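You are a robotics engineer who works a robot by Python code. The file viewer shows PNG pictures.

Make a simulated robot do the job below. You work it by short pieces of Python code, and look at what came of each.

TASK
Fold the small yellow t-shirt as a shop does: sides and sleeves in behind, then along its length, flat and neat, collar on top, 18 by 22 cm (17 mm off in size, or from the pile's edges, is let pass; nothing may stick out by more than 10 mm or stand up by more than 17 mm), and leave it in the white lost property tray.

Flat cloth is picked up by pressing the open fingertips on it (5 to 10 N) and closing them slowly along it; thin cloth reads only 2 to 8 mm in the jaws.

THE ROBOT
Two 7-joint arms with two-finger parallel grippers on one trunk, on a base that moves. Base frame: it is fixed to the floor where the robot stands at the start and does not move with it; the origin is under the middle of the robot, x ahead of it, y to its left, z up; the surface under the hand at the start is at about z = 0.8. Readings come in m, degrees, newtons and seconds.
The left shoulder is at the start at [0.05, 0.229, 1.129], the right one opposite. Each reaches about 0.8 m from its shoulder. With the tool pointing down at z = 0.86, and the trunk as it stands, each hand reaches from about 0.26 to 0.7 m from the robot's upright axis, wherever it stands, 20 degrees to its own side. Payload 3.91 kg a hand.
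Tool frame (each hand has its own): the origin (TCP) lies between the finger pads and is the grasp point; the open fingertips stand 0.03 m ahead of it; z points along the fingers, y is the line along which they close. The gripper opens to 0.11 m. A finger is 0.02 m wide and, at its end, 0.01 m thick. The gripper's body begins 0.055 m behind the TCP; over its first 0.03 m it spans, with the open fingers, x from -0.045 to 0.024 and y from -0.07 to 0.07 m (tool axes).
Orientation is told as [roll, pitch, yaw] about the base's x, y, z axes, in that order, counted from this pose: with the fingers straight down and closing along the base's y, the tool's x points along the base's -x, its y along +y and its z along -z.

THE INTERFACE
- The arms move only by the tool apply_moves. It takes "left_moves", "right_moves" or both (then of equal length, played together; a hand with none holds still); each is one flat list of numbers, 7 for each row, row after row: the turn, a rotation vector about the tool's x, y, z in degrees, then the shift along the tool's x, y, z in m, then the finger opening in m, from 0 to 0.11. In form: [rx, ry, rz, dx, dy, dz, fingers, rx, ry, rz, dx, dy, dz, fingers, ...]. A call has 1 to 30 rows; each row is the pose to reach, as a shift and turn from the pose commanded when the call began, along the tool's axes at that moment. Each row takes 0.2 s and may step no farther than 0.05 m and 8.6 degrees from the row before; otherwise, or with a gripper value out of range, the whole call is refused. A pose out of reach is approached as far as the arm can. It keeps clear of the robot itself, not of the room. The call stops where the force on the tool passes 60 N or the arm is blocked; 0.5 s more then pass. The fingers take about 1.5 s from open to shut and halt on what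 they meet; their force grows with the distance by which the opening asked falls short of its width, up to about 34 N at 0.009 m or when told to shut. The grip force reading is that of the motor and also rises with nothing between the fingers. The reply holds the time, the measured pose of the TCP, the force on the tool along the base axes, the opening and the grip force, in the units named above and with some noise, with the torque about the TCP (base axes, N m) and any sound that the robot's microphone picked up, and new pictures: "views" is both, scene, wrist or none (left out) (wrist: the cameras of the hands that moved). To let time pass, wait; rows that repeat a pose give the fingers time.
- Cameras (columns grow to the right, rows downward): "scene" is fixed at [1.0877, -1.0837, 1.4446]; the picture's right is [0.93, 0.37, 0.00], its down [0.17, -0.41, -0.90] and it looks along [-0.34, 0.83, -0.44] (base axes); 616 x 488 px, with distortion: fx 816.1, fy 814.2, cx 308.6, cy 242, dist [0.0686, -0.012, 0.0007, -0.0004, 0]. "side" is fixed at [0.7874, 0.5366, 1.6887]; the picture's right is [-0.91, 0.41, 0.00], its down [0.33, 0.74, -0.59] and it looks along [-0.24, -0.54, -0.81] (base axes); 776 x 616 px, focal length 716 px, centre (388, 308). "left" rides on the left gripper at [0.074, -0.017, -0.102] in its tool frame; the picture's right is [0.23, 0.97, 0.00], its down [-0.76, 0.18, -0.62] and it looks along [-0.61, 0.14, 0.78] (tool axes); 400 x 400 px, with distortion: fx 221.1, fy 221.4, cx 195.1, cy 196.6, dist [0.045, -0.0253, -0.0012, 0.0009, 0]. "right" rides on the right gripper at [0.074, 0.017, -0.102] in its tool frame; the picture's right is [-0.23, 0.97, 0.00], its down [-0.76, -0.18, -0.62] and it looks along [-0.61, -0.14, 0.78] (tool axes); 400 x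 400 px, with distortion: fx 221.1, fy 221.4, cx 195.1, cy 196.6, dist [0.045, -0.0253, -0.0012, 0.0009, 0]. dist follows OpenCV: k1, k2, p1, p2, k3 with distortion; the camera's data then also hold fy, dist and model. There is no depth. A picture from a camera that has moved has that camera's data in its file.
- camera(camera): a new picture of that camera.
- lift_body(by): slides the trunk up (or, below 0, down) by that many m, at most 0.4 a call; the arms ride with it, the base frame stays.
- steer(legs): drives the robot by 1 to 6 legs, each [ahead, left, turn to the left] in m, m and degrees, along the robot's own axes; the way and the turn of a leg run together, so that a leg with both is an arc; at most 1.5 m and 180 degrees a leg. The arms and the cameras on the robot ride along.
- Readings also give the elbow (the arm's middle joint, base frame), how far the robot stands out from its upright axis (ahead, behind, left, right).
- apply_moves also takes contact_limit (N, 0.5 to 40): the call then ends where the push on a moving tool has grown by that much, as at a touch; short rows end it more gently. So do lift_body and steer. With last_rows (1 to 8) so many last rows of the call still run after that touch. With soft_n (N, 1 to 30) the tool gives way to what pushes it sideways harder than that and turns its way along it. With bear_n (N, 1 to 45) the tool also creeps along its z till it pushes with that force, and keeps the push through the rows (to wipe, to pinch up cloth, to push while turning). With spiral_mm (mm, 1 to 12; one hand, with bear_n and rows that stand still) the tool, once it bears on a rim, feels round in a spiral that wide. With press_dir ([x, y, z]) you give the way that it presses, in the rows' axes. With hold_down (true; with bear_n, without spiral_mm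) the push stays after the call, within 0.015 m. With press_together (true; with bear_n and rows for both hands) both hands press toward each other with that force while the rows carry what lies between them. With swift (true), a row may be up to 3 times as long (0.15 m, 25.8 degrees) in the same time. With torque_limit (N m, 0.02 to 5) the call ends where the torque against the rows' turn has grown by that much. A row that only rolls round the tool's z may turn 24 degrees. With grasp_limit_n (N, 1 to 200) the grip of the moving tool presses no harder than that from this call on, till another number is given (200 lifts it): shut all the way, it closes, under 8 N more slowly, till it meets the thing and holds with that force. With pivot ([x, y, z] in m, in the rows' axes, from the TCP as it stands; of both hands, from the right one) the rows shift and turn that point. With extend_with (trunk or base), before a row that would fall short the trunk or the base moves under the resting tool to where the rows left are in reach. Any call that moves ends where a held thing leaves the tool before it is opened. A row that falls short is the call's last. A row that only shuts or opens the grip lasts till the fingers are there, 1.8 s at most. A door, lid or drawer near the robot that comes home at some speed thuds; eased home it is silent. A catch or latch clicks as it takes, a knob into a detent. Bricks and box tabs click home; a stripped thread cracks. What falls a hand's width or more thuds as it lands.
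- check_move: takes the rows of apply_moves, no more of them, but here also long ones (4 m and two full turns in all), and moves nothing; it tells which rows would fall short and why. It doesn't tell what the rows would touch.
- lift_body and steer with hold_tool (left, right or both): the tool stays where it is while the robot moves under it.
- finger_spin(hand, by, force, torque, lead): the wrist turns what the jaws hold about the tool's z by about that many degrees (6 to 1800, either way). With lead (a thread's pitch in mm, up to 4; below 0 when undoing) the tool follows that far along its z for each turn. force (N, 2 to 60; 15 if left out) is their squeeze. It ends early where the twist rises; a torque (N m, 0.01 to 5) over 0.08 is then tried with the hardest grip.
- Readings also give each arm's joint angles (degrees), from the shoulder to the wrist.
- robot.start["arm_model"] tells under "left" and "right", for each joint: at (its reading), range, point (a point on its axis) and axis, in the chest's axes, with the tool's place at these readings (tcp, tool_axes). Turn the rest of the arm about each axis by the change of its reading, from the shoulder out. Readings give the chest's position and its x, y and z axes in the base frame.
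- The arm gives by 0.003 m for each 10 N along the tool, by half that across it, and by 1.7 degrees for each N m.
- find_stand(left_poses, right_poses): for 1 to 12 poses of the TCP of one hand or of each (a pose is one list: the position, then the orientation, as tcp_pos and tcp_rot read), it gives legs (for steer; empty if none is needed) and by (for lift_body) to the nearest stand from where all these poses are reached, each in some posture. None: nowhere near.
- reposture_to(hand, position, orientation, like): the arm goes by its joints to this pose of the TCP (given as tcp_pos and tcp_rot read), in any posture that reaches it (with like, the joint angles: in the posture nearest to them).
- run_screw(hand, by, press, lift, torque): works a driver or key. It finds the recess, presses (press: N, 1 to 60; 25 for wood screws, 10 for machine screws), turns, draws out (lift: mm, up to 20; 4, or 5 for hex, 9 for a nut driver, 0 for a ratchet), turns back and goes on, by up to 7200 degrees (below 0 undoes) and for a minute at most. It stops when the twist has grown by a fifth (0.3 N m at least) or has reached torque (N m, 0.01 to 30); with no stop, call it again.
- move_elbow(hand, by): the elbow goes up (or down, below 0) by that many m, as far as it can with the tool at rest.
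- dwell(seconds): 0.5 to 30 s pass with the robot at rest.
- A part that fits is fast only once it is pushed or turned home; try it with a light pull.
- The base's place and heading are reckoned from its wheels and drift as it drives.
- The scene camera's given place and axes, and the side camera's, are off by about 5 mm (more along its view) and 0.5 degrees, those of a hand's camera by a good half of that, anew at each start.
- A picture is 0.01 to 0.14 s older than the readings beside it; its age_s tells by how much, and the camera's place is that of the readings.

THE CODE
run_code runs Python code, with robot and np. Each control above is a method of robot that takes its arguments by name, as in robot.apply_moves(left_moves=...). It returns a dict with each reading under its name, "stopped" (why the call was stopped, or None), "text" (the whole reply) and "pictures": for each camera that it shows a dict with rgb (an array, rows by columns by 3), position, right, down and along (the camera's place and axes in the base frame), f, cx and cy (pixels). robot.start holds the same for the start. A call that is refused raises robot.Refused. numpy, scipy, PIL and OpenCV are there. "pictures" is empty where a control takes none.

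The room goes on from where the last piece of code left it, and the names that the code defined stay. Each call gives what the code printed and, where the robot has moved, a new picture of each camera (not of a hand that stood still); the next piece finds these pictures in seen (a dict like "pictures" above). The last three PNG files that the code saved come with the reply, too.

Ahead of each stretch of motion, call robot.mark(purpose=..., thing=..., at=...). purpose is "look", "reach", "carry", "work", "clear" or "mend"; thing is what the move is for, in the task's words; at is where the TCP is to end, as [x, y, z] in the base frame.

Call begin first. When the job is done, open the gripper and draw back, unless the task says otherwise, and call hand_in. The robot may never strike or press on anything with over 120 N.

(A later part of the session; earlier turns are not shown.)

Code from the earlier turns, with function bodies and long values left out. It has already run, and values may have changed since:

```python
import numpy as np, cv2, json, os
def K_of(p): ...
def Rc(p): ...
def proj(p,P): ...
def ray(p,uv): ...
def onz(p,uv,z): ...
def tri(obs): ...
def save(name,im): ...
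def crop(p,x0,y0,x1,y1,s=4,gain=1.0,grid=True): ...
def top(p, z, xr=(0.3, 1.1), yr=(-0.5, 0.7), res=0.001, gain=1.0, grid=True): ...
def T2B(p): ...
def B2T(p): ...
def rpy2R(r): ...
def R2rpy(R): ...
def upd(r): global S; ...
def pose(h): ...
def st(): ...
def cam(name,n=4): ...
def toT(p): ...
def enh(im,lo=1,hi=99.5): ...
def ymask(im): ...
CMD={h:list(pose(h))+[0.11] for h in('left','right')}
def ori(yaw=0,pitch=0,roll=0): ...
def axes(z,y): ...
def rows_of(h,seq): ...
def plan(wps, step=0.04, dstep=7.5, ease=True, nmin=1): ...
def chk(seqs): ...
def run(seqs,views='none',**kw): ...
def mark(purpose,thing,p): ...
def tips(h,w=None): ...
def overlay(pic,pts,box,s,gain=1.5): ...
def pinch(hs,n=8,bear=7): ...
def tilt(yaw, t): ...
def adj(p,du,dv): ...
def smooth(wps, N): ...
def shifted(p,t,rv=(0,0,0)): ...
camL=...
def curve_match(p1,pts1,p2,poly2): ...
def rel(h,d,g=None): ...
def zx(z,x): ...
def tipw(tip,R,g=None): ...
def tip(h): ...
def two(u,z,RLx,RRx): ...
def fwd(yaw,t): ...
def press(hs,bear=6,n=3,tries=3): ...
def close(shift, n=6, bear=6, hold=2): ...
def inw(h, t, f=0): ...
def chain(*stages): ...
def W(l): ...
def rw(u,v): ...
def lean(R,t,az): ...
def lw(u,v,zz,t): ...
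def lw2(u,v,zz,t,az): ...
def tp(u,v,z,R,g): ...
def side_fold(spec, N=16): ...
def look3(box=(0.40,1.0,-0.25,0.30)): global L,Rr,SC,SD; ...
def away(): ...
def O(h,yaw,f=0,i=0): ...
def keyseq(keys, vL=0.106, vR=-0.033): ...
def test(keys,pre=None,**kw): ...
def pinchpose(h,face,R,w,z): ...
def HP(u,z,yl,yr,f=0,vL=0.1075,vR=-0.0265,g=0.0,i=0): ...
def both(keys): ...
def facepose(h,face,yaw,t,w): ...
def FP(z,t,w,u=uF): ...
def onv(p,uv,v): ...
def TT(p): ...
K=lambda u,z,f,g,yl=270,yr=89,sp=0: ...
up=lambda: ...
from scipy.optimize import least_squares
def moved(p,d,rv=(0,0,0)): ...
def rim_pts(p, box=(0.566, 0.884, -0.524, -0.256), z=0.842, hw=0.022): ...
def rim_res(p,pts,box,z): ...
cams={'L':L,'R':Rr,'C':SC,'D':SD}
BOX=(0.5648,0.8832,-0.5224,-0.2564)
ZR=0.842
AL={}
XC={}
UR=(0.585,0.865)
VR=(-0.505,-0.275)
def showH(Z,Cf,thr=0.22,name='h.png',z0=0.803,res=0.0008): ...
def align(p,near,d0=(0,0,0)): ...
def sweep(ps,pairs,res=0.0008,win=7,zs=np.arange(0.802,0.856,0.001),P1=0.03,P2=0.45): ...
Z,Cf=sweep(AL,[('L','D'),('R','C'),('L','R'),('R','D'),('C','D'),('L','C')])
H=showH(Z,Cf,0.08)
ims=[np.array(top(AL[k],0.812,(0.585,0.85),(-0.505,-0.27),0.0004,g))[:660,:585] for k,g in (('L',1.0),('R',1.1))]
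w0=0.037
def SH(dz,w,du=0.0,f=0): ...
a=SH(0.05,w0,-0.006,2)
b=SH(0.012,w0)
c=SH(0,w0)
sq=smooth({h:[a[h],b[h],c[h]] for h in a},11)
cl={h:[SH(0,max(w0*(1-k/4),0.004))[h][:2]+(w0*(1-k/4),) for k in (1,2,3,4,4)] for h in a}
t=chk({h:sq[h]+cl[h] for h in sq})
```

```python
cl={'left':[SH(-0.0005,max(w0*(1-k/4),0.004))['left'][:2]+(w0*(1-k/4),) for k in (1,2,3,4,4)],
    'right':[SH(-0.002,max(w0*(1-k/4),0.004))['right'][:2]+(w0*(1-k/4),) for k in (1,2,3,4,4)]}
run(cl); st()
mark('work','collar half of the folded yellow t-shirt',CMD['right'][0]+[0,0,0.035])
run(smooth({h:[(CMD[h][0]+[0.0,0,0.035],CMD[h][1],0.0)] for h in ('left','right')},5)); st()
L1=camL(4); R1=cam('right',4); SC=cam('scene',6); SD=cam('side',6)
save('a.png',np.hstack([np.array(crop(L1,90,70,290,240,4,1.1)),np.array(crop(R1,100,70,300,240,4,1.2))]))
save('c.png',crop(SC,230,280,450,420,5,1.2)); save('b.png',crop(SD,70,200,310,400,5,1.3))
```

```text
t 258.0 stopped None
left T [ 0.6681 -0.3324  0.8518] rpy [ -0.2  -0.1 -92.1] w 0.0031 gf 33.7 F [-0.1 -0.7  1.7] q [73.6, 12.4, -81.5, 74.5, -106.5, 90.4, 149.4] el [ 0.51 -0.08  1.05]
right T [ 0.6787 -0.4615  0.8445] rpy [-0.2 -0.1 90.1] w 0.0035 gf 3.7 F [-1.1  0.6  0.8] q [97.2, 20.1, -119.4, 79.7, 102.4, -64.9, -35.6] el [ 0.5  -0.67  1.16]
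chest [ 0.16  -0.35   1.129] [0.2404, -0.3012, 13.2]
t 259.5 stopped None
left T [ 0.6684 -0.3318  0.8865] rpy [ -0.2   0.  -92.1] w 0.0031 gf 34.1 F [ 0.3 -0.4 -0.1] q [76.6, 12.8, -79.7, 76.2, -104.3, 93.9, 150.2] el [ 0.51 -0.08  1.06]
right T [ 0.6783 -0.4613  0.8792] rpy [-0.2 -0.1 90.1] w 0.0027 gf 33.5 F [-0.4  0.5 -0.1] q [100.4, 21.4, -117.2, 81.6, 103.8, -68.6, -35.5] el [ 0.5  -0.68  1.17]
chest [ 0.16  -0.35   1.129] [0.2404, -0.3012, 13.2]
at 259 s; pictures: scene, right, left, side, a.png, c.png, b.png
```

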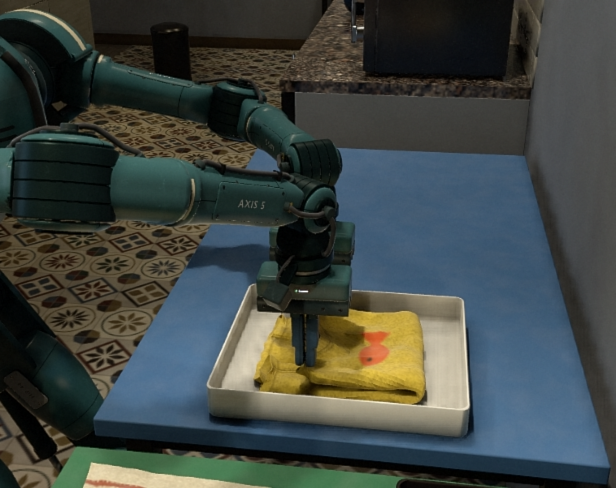

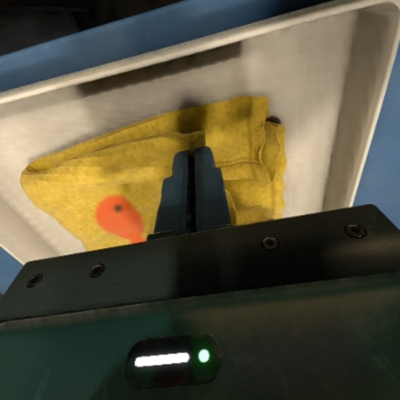

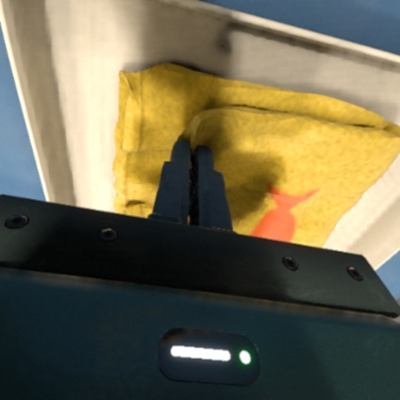

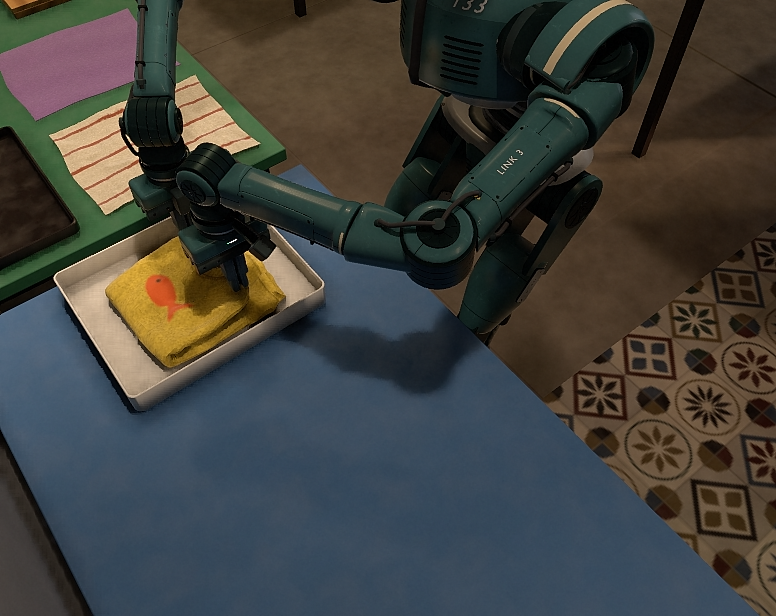

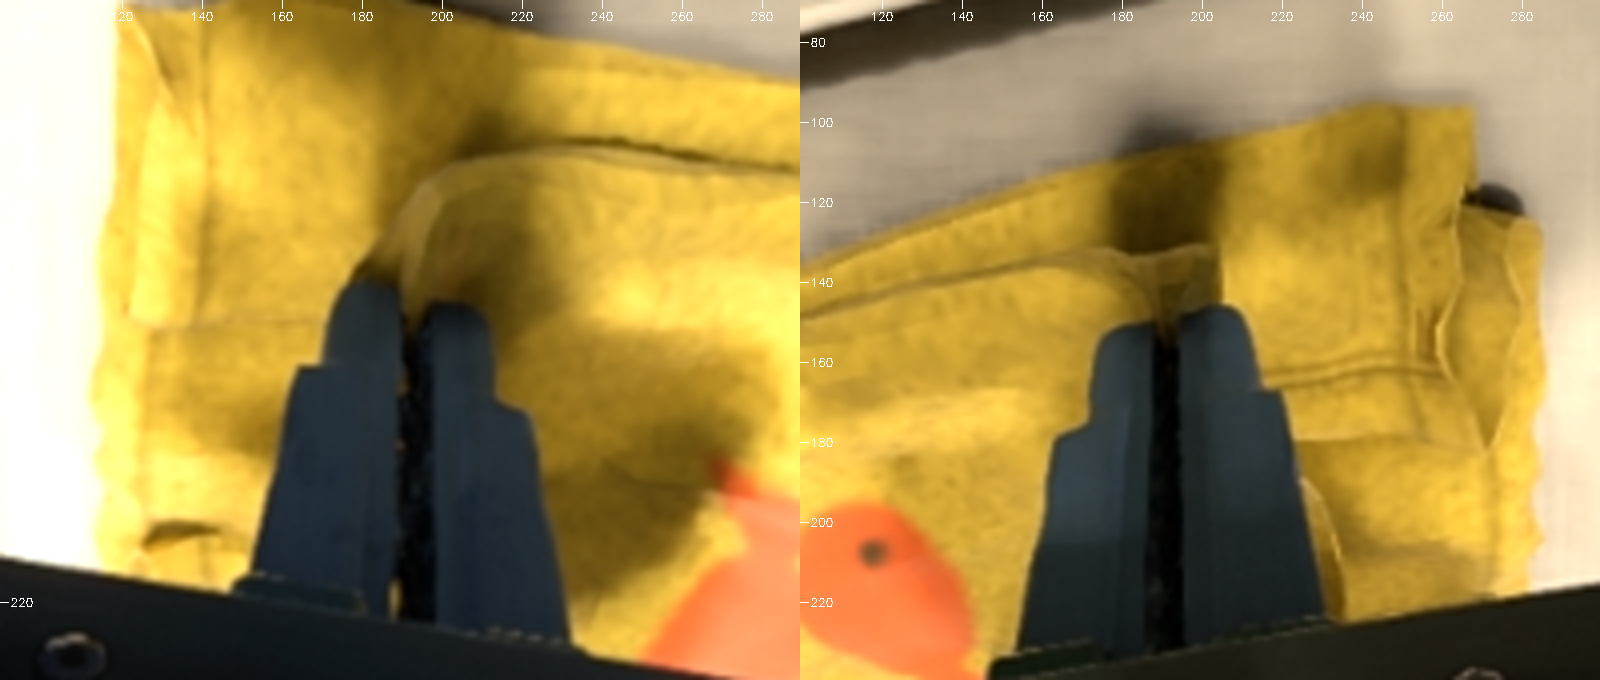

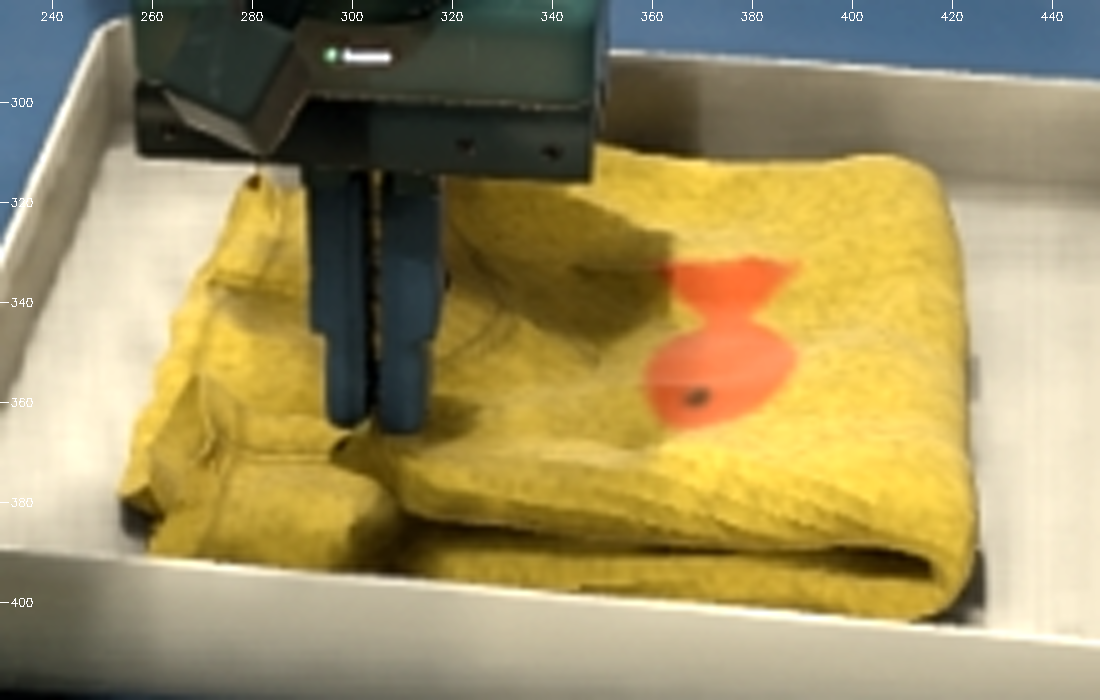

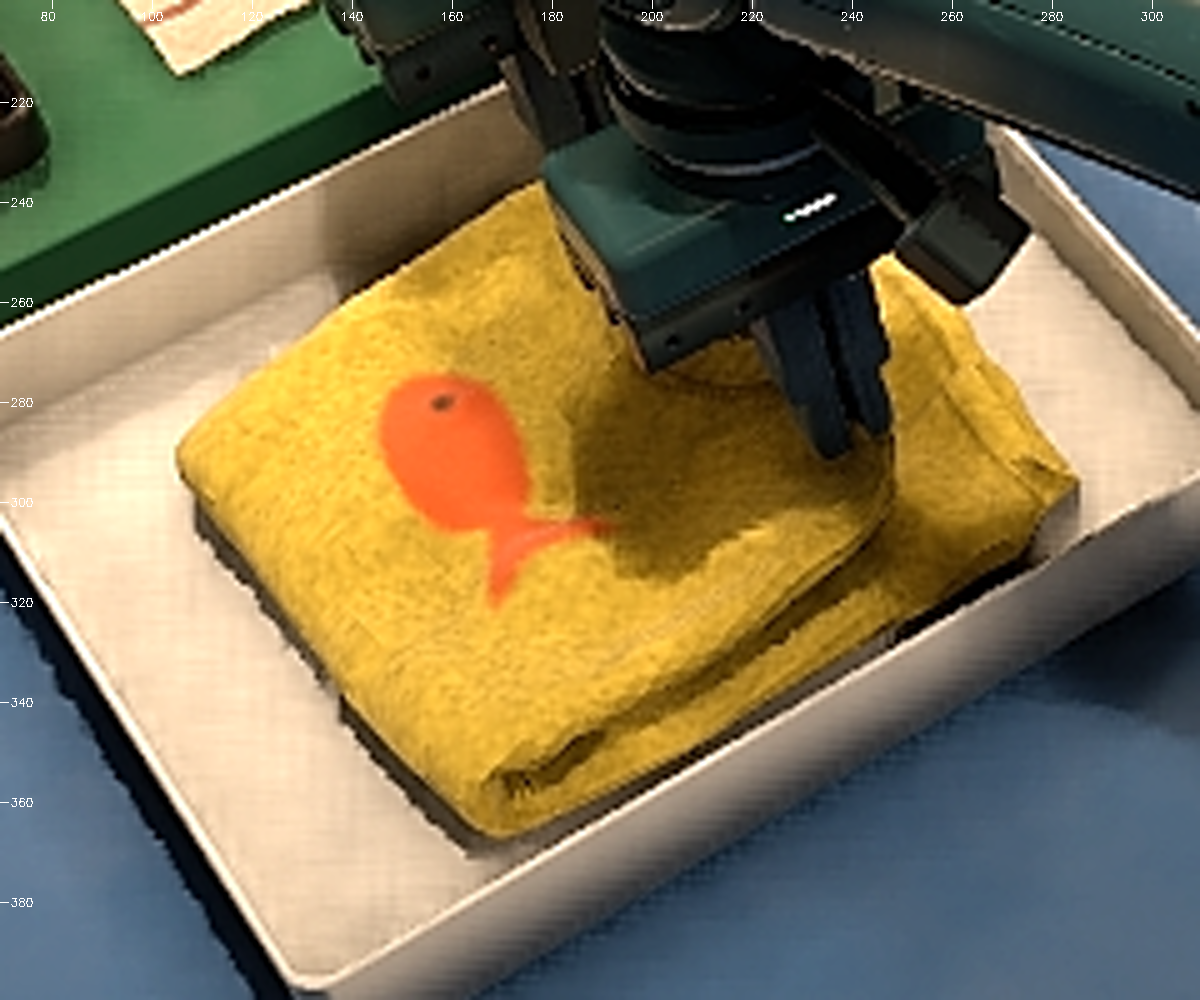

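```python
def GH(uL,uR,z,f,g=0.0,dv=0.0): return tp(uL,-0.332+dv,z+0.006,O('left',268,f),g),tp(uR,-0.4615+dv,z,O('right',90,f),g)
def two(keys): 
    w=[GH(*k) for k in keys]; return {'left':[a for a,b in w],'right':[b for a,b in w]}
sq=chain(lambda:smooth(two([(0.674,0.681,0.89,8,0,0.001),(0.688,0.690,0.932,15,0,0.003)]),7),
         lambda:smooth(two([(0.670,0.671,0.903,17,0,0.003),(0.658,0.658,0.868,18,0,0.003),(0.654,0.654,0.832,18,0,0.003)]),9))
t=chk(sq); print(t[:500])
if 'every row' in t:
    mark('work','collar half of the folded yellow t-shirt',sq['right'][-1][0])
    run(sq); st()
    L=camL(4); Rr=cam('right',4); SC=cam('scene',6); SD=cam('side',6)
    save('a.png',np.hstack([np.array(crop(L,60,40,400,240,3,1.1)),np.array(crop(Rr,0,40,340,240,3,1.2))]))
    save('c.png',crop(SC,230,280,450,420,5,1.2)); save('b.png',crop(SD,70,200,310,400,5,1.3))
```

```text
every row is in reach
t 263.0 stopped None
left T [ 0.6451 -0.329   0.8658] rpy [ 18.    0.8 -91.8] w 0.0031 gf 34.6 F [ 0.1 -0.8  0.5] q [74.7, 19.4, -86.6, 96.7, -122.3, 86.3, 166.2] el [ 0.5  -0.04  1.05]
right T [ 0.6456 -0.4578  0.8607] rpy [-18.    0.2  90.2] w 0.0027 gf 33.7 F [-0.5  0.3  0.1] q [105.0, 24.7, -125.5, 103.8, 76.7, -55.2, -6.7] el [ 0.49 -0.7   1.19]
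chest [ 0.16 -0.35  1.13] [0.2404, -0.3012, 13.2]
at 263 s; pictures: scene, right, left, side, c.png, b.png
```

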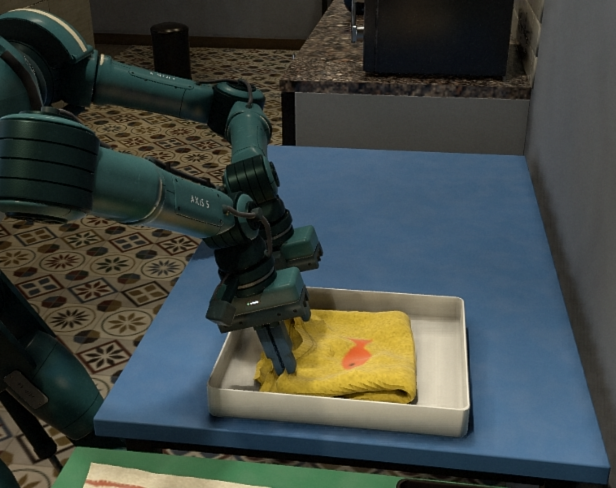

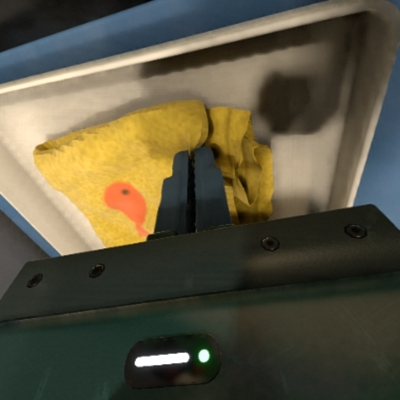

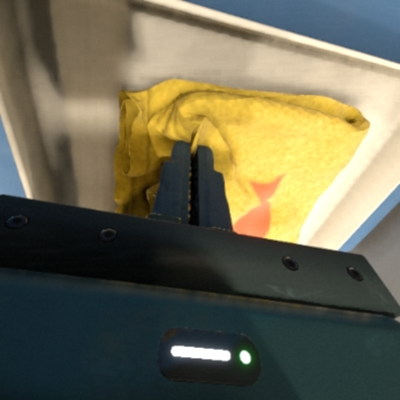

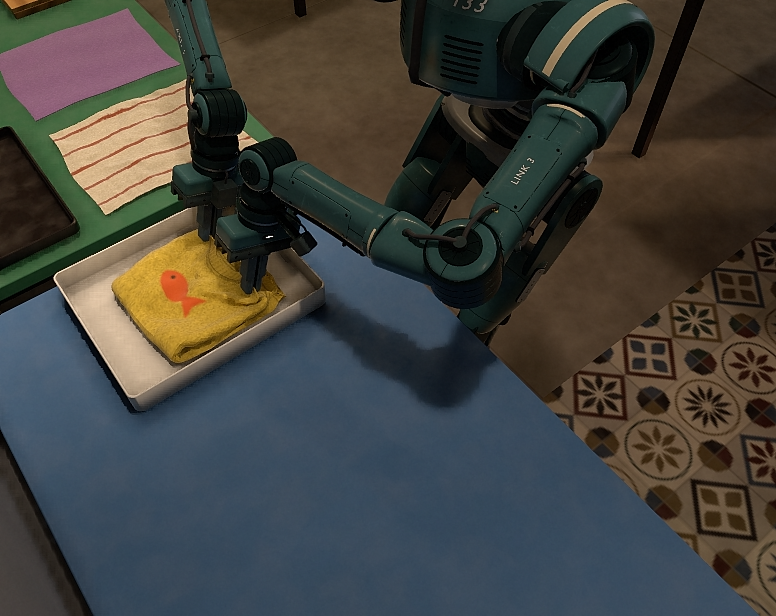

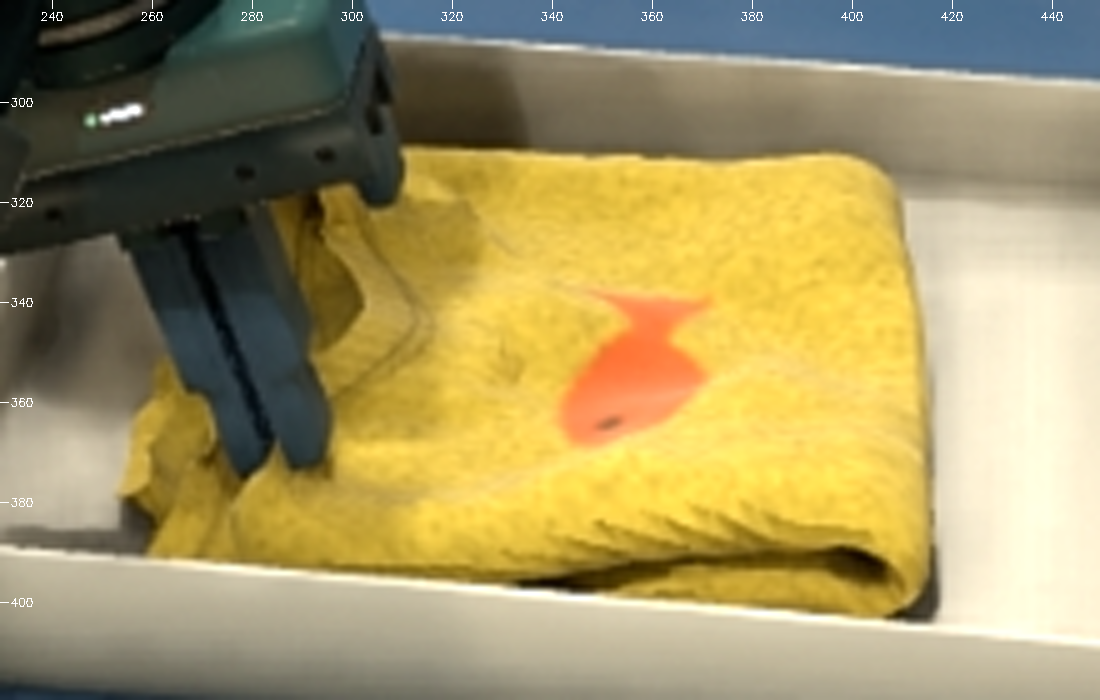

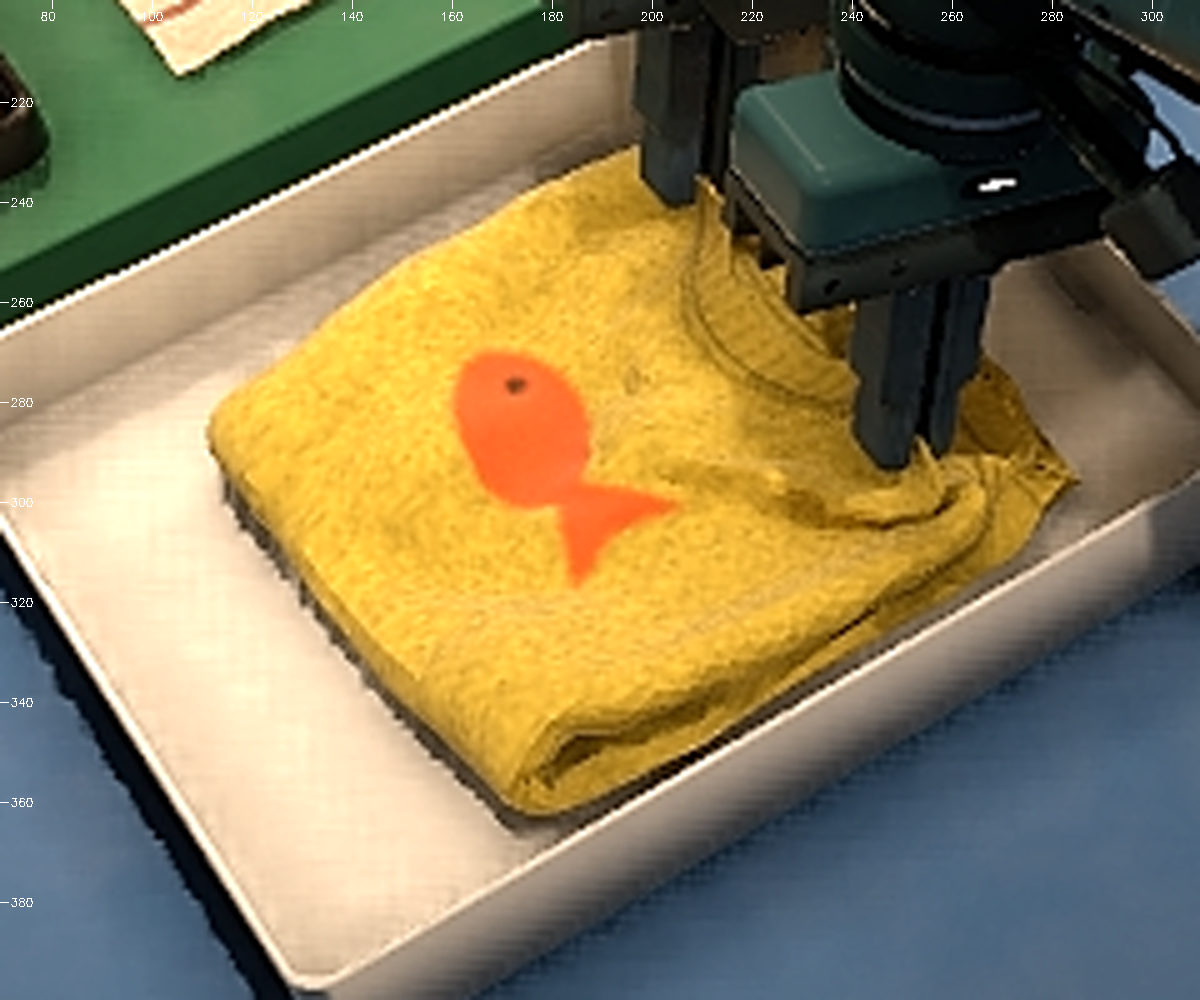

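```python
rel_rows=two([(0.653,0.653,0.826,18,0.0,0.003),(0.650,0.650,0.825,17,0.012,0.003),(0.647,0.647,0.825,16,0.018,0.003),(0.645,0.645,0.825,15,0.018,0.003),(0.637,0.637,0.826,13,0.018,0.003),(0.628,0.628,0.829,11,0.018,0.003),(0.623,0.623,0.839,9,0.018,0.003)])
def up():
    return smooth({'left':[tp(0.622,-0.327,0.875,O('left',264,7),0.018),tp(0.615,-0.305,0.93,O('left',258,5),0.012),tp(0.625,-0.285,0.955,O('left',256,5),0.008)],
                   'right':[tp(0.622,-0.46,0.87,O('right',94,7),0.018),tp(0.615,-0.48,0.925,O('right',99,5),0.012),tp(0.625,-0.498,0.95,O('right',100,5),0.008)]},9)
sq=chain(lambda:rel_rows,up); t=chk(sq); print(t[:500])
def survey(thr=0.08):
    global L,Rr,SC,SD,AL,Z,Cf,H
    Rr=cam('right',10); L=camL(10); SC=cam('scene',10); SD=cam('side',10)
    AL={'C':moved(SC,XC['C'][:3],XC['C'][3:]),'D':moved(SD,XC['D'][:3],XC['D'][3:])}
    for k,p in (('L',L),('R',Rr)):
        try: AL[k],x,n=align(p,True,XC[k][:3]); print(k,x.round(4),n)
        except Exception as e: AL[k]=moved(p,XC[k][:3],XC[k][3:]); print(k,'fixed')
    Z,Cf=sweep(AL,[('L','D'),('R','C'),('L','R'),('R','D'),('C','D'),('L','C')])
    H=showH(Z,Cf,thr); print('height pct',np.percentile(H[Cf>thr],[5,25,50,75,95,99]))
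if 'every row' in t:
    mark('clear','folded yellow t-shirt',sq['right'][-1][0])
    run(sq); st(); survey()
    save('a.png',np.vstack([np.array(crop(SC,230,290,450,415,5,1.1))[:620,:1100],np.array(crop(SD,85,210,305,385,5,1.3))[:870,:1100]]))
    ims=[np.array(top(AL[k],0.815,(0.585,0.85),(-0.505,-0.27),0.0004,g))[:660,:585] for k,g in (('L',1.0),('R',1.1))]
    save('b.png',np.hstack(ims))
```

```text
every row is in reach
t 266.9 stopped None
left T [ 0.6231 -0.2843  0.9849] rpy [   4.9    1.1 -103.7] w 0.0078 gf 0.1 F [ 0.2 -0.6  0.1] q [84.5, 25.3, -75.1, 98.7, -98.0, 101.6, 148.3] el [ 0.5  -0.01  1.11]
right T [ 0.6234 -0.4978  0.9803] rpy [-5.1  0.7 99.9] w 0.0078 gf 0.0 F [-0.4  0.6  0. ] q [116.2, 34.7, -116.3, 103.6, 104.2, -72.8, -37.8] el [ 0.45 -0.74  1.24]
chest [ 0.16 -0.35  1.13] [0.2404, -0.3012, 13.2]
L [ 0.0008  0.0028 -0.0072  0.0015  0.0008  0.0057] 37
R [-0.0001  0.0001  0.0009 -0.0004  0.0006  0.0008] 42
height pct [ 9. 18. 23. 28. 34. 38.]
at 267 s; pictures: scene, right, left, side, h.png, a.png, b.png
```

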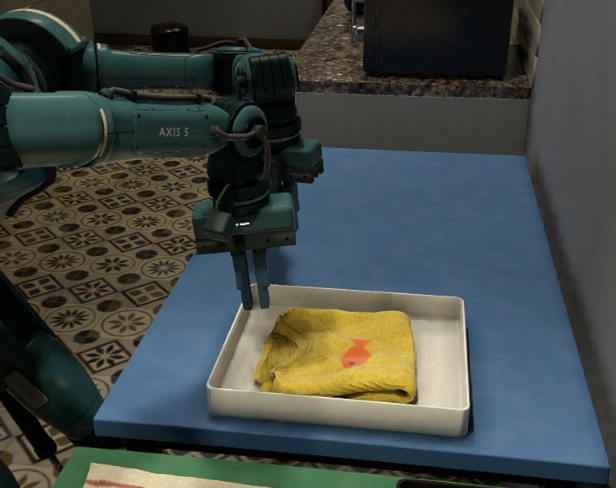

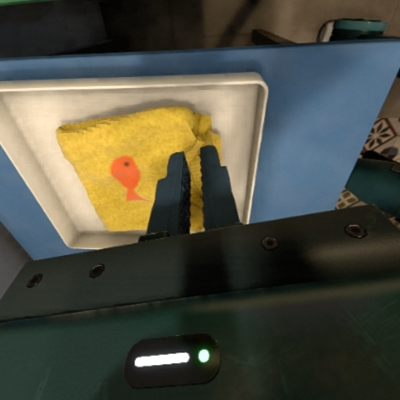

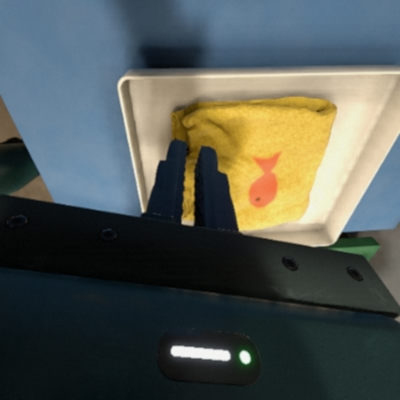

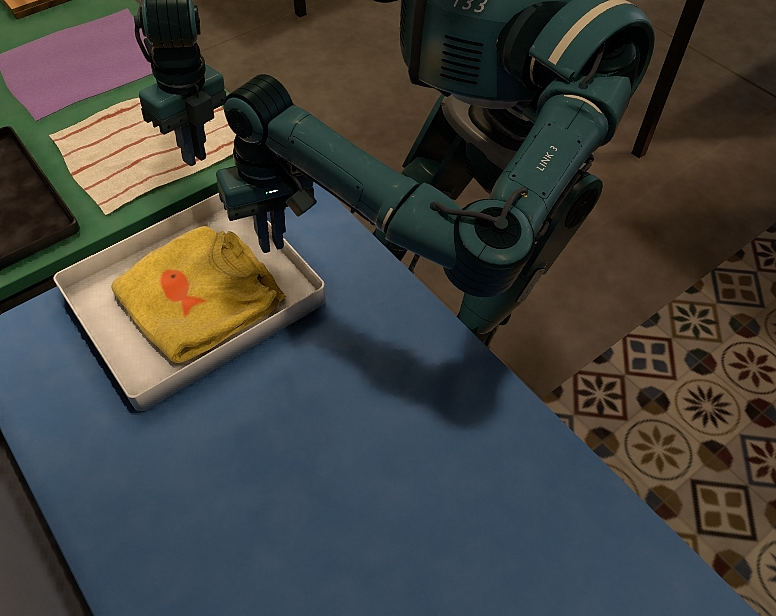

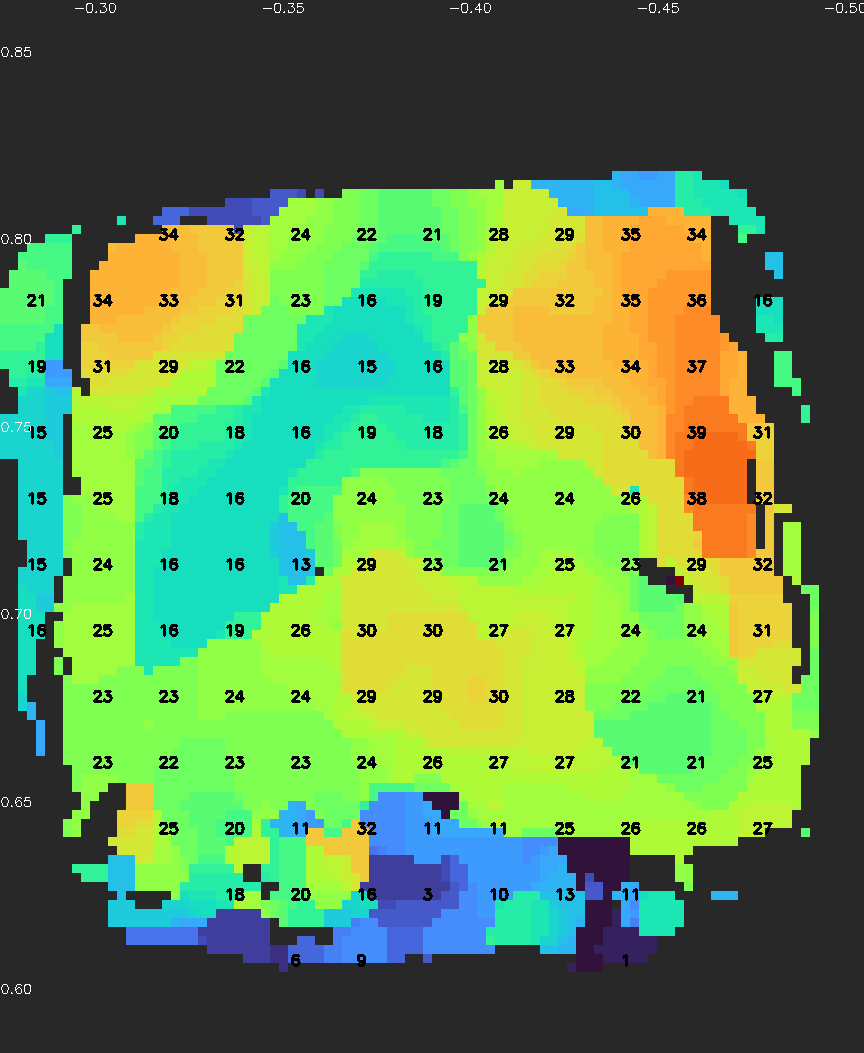

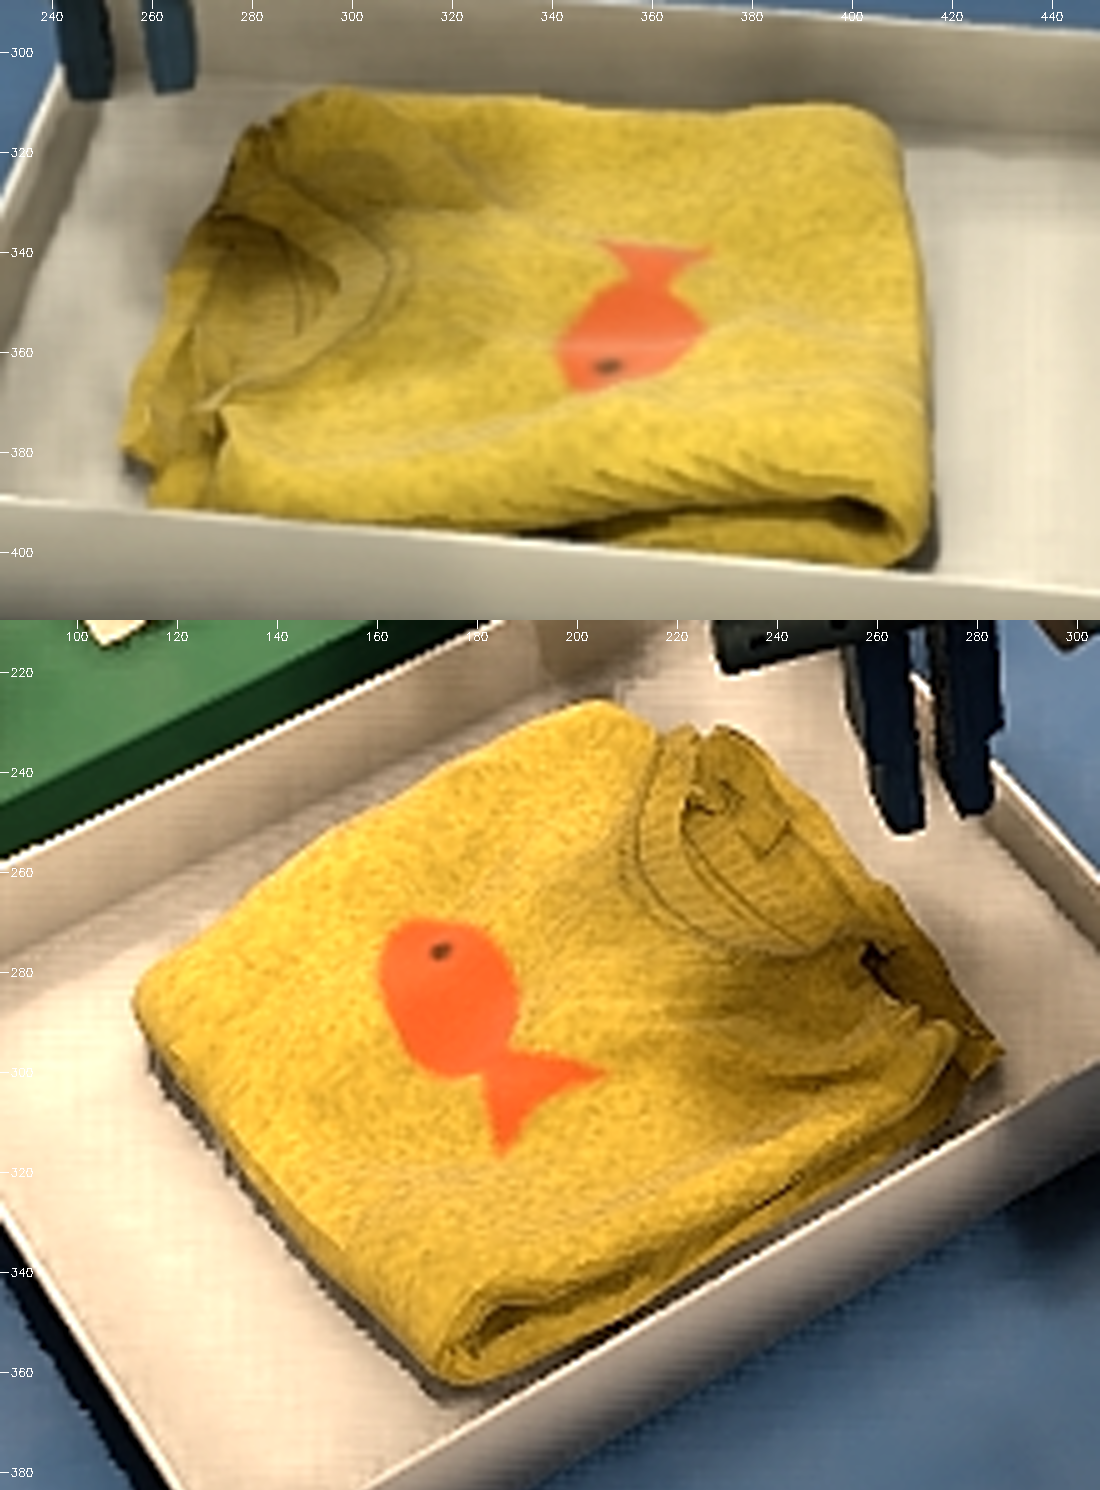

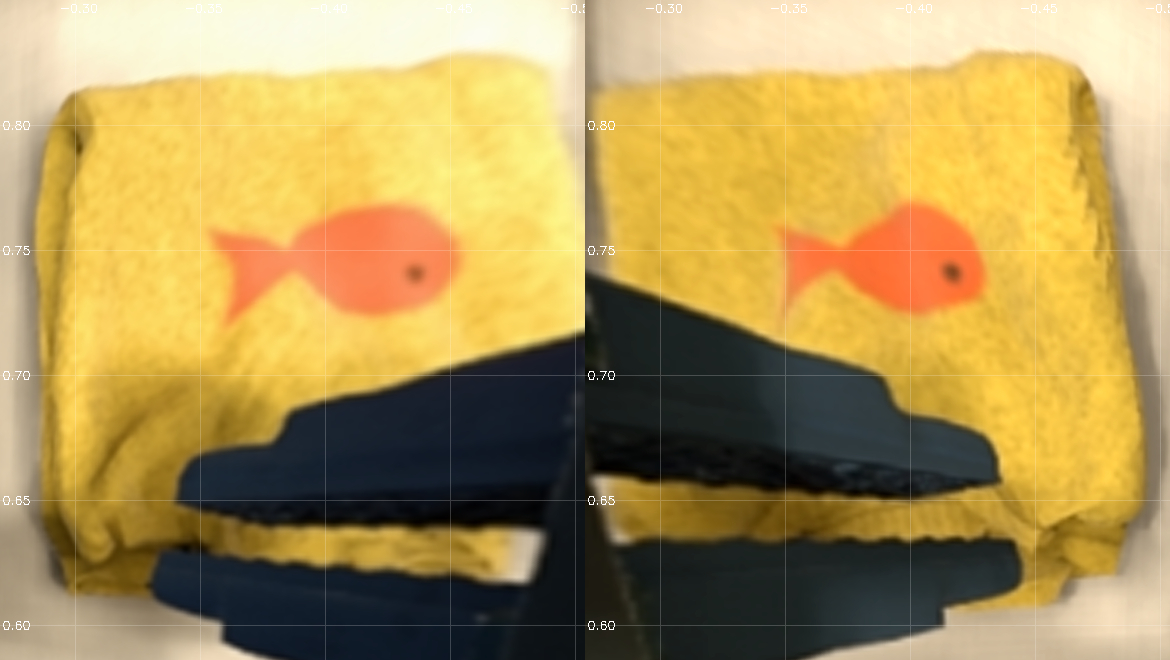

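```python
def PR(z,uL=0.803,uR=0.811,vL=-0.309,vR=-0.455,fL=7,fR=4,g=0.004):
    return {'left':tp(uL,vL,z+0.006,O('left',270,fL),g),'right':tp(uR,vR,z,O('right',90,fR),g)}
a=PR(0.89,0.775,0.783,fL=9,fR=7); b=PR(0.848,0.800,0.808); c=PR(0.816)
sq=smooth({h:[a[h],b[h],c[h]] for h in a},14)
t=chk({h:sq[h]+[PR(0.807)[h]] for h in sq}); print(t[:500])
if 'every row' in t:
    mark('work','fold of the yellow t-shirt, press it flat',c['right'][0])
    run(sq); press(['left','right'],12,4); run({h:[tuple(CMD[h])]*4 for h in ('left','right')},bear_n=12); st()
    print(tips('left')[:,2].min(),tips('right')[:,2].min())
    SC1=cam('scene',6); L1=camL(4); R1=cam('right',4)
    mark('clear','fold of the yellow t-shirt',PR(0.885,0.76,0.765)['right'][0])
    a=PR(0.85,0.801,0.809); b=PR(0.885,0.755,0.76,-0.305,-0.465)
    run(smooth({h:[a[h],b[h]] for h in a},8))
    SC=cam('scene',8); L=camL(4); Rr=cam('right',4)
    save('a.png',np.vstack([np.array(crop(SC1,230,290,450,415,5,1.1)),np.array(crop(SC,230,290,450,415,5,1.1))]))
    save('b.png',np.vstack([np.hstack([np.array(crop(L1,60,40,340,240,3,1.1)),np.array(crop(R1,60,40,340,240,3,1.2))]),np.hstack([np.array(crop(L,60,40,340,240,3,1.1)),np.array(crop(Rr,60,40,340,240,3,1.2))])]))
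```

```text
every row is in reach
press {'left': (np.float64(0.8488), array([-1.1, -0.9,  9.3])), 'right': (np.float64(0.842), array([-1.1,  0.9, 10.6]))}
t 272.4 stopped None
left T [ 0.8002 -0.3086  0.8485] rpy [  7.3  -0.3 -89.9] w 0.0039 gf 0.0 F [-1.5 -0.5 11.4] q [78.1, -4.1, -80.5, 27.3, -108.2, 78.0, 122.5] el [ 0.52 -0.17  1.07]
right T [ 0.8106 -0.4541  0.8418] rpy [-4.4 -0.3 90.1] w 0.0047 gf 0.5 F [-0.9  0.7 12.4] q [81.6, -8.8, -110.3, 7.8, 106.9, -75.1, -74.2] el [ 0.51 -0.52  1.08]
chest [ 0.158 -0.35   1.13 ] [0.2404, -0.3012, 13.2]
0.8171728137246608 0.8108890008059062
off left [ 0.0008 -0.     -0.0062] 0.2
off right [ 0.0007  0.0001 -0.0064] 0.4
at 275 s; pictures: scene, right, left, side, a.png, b.png
```

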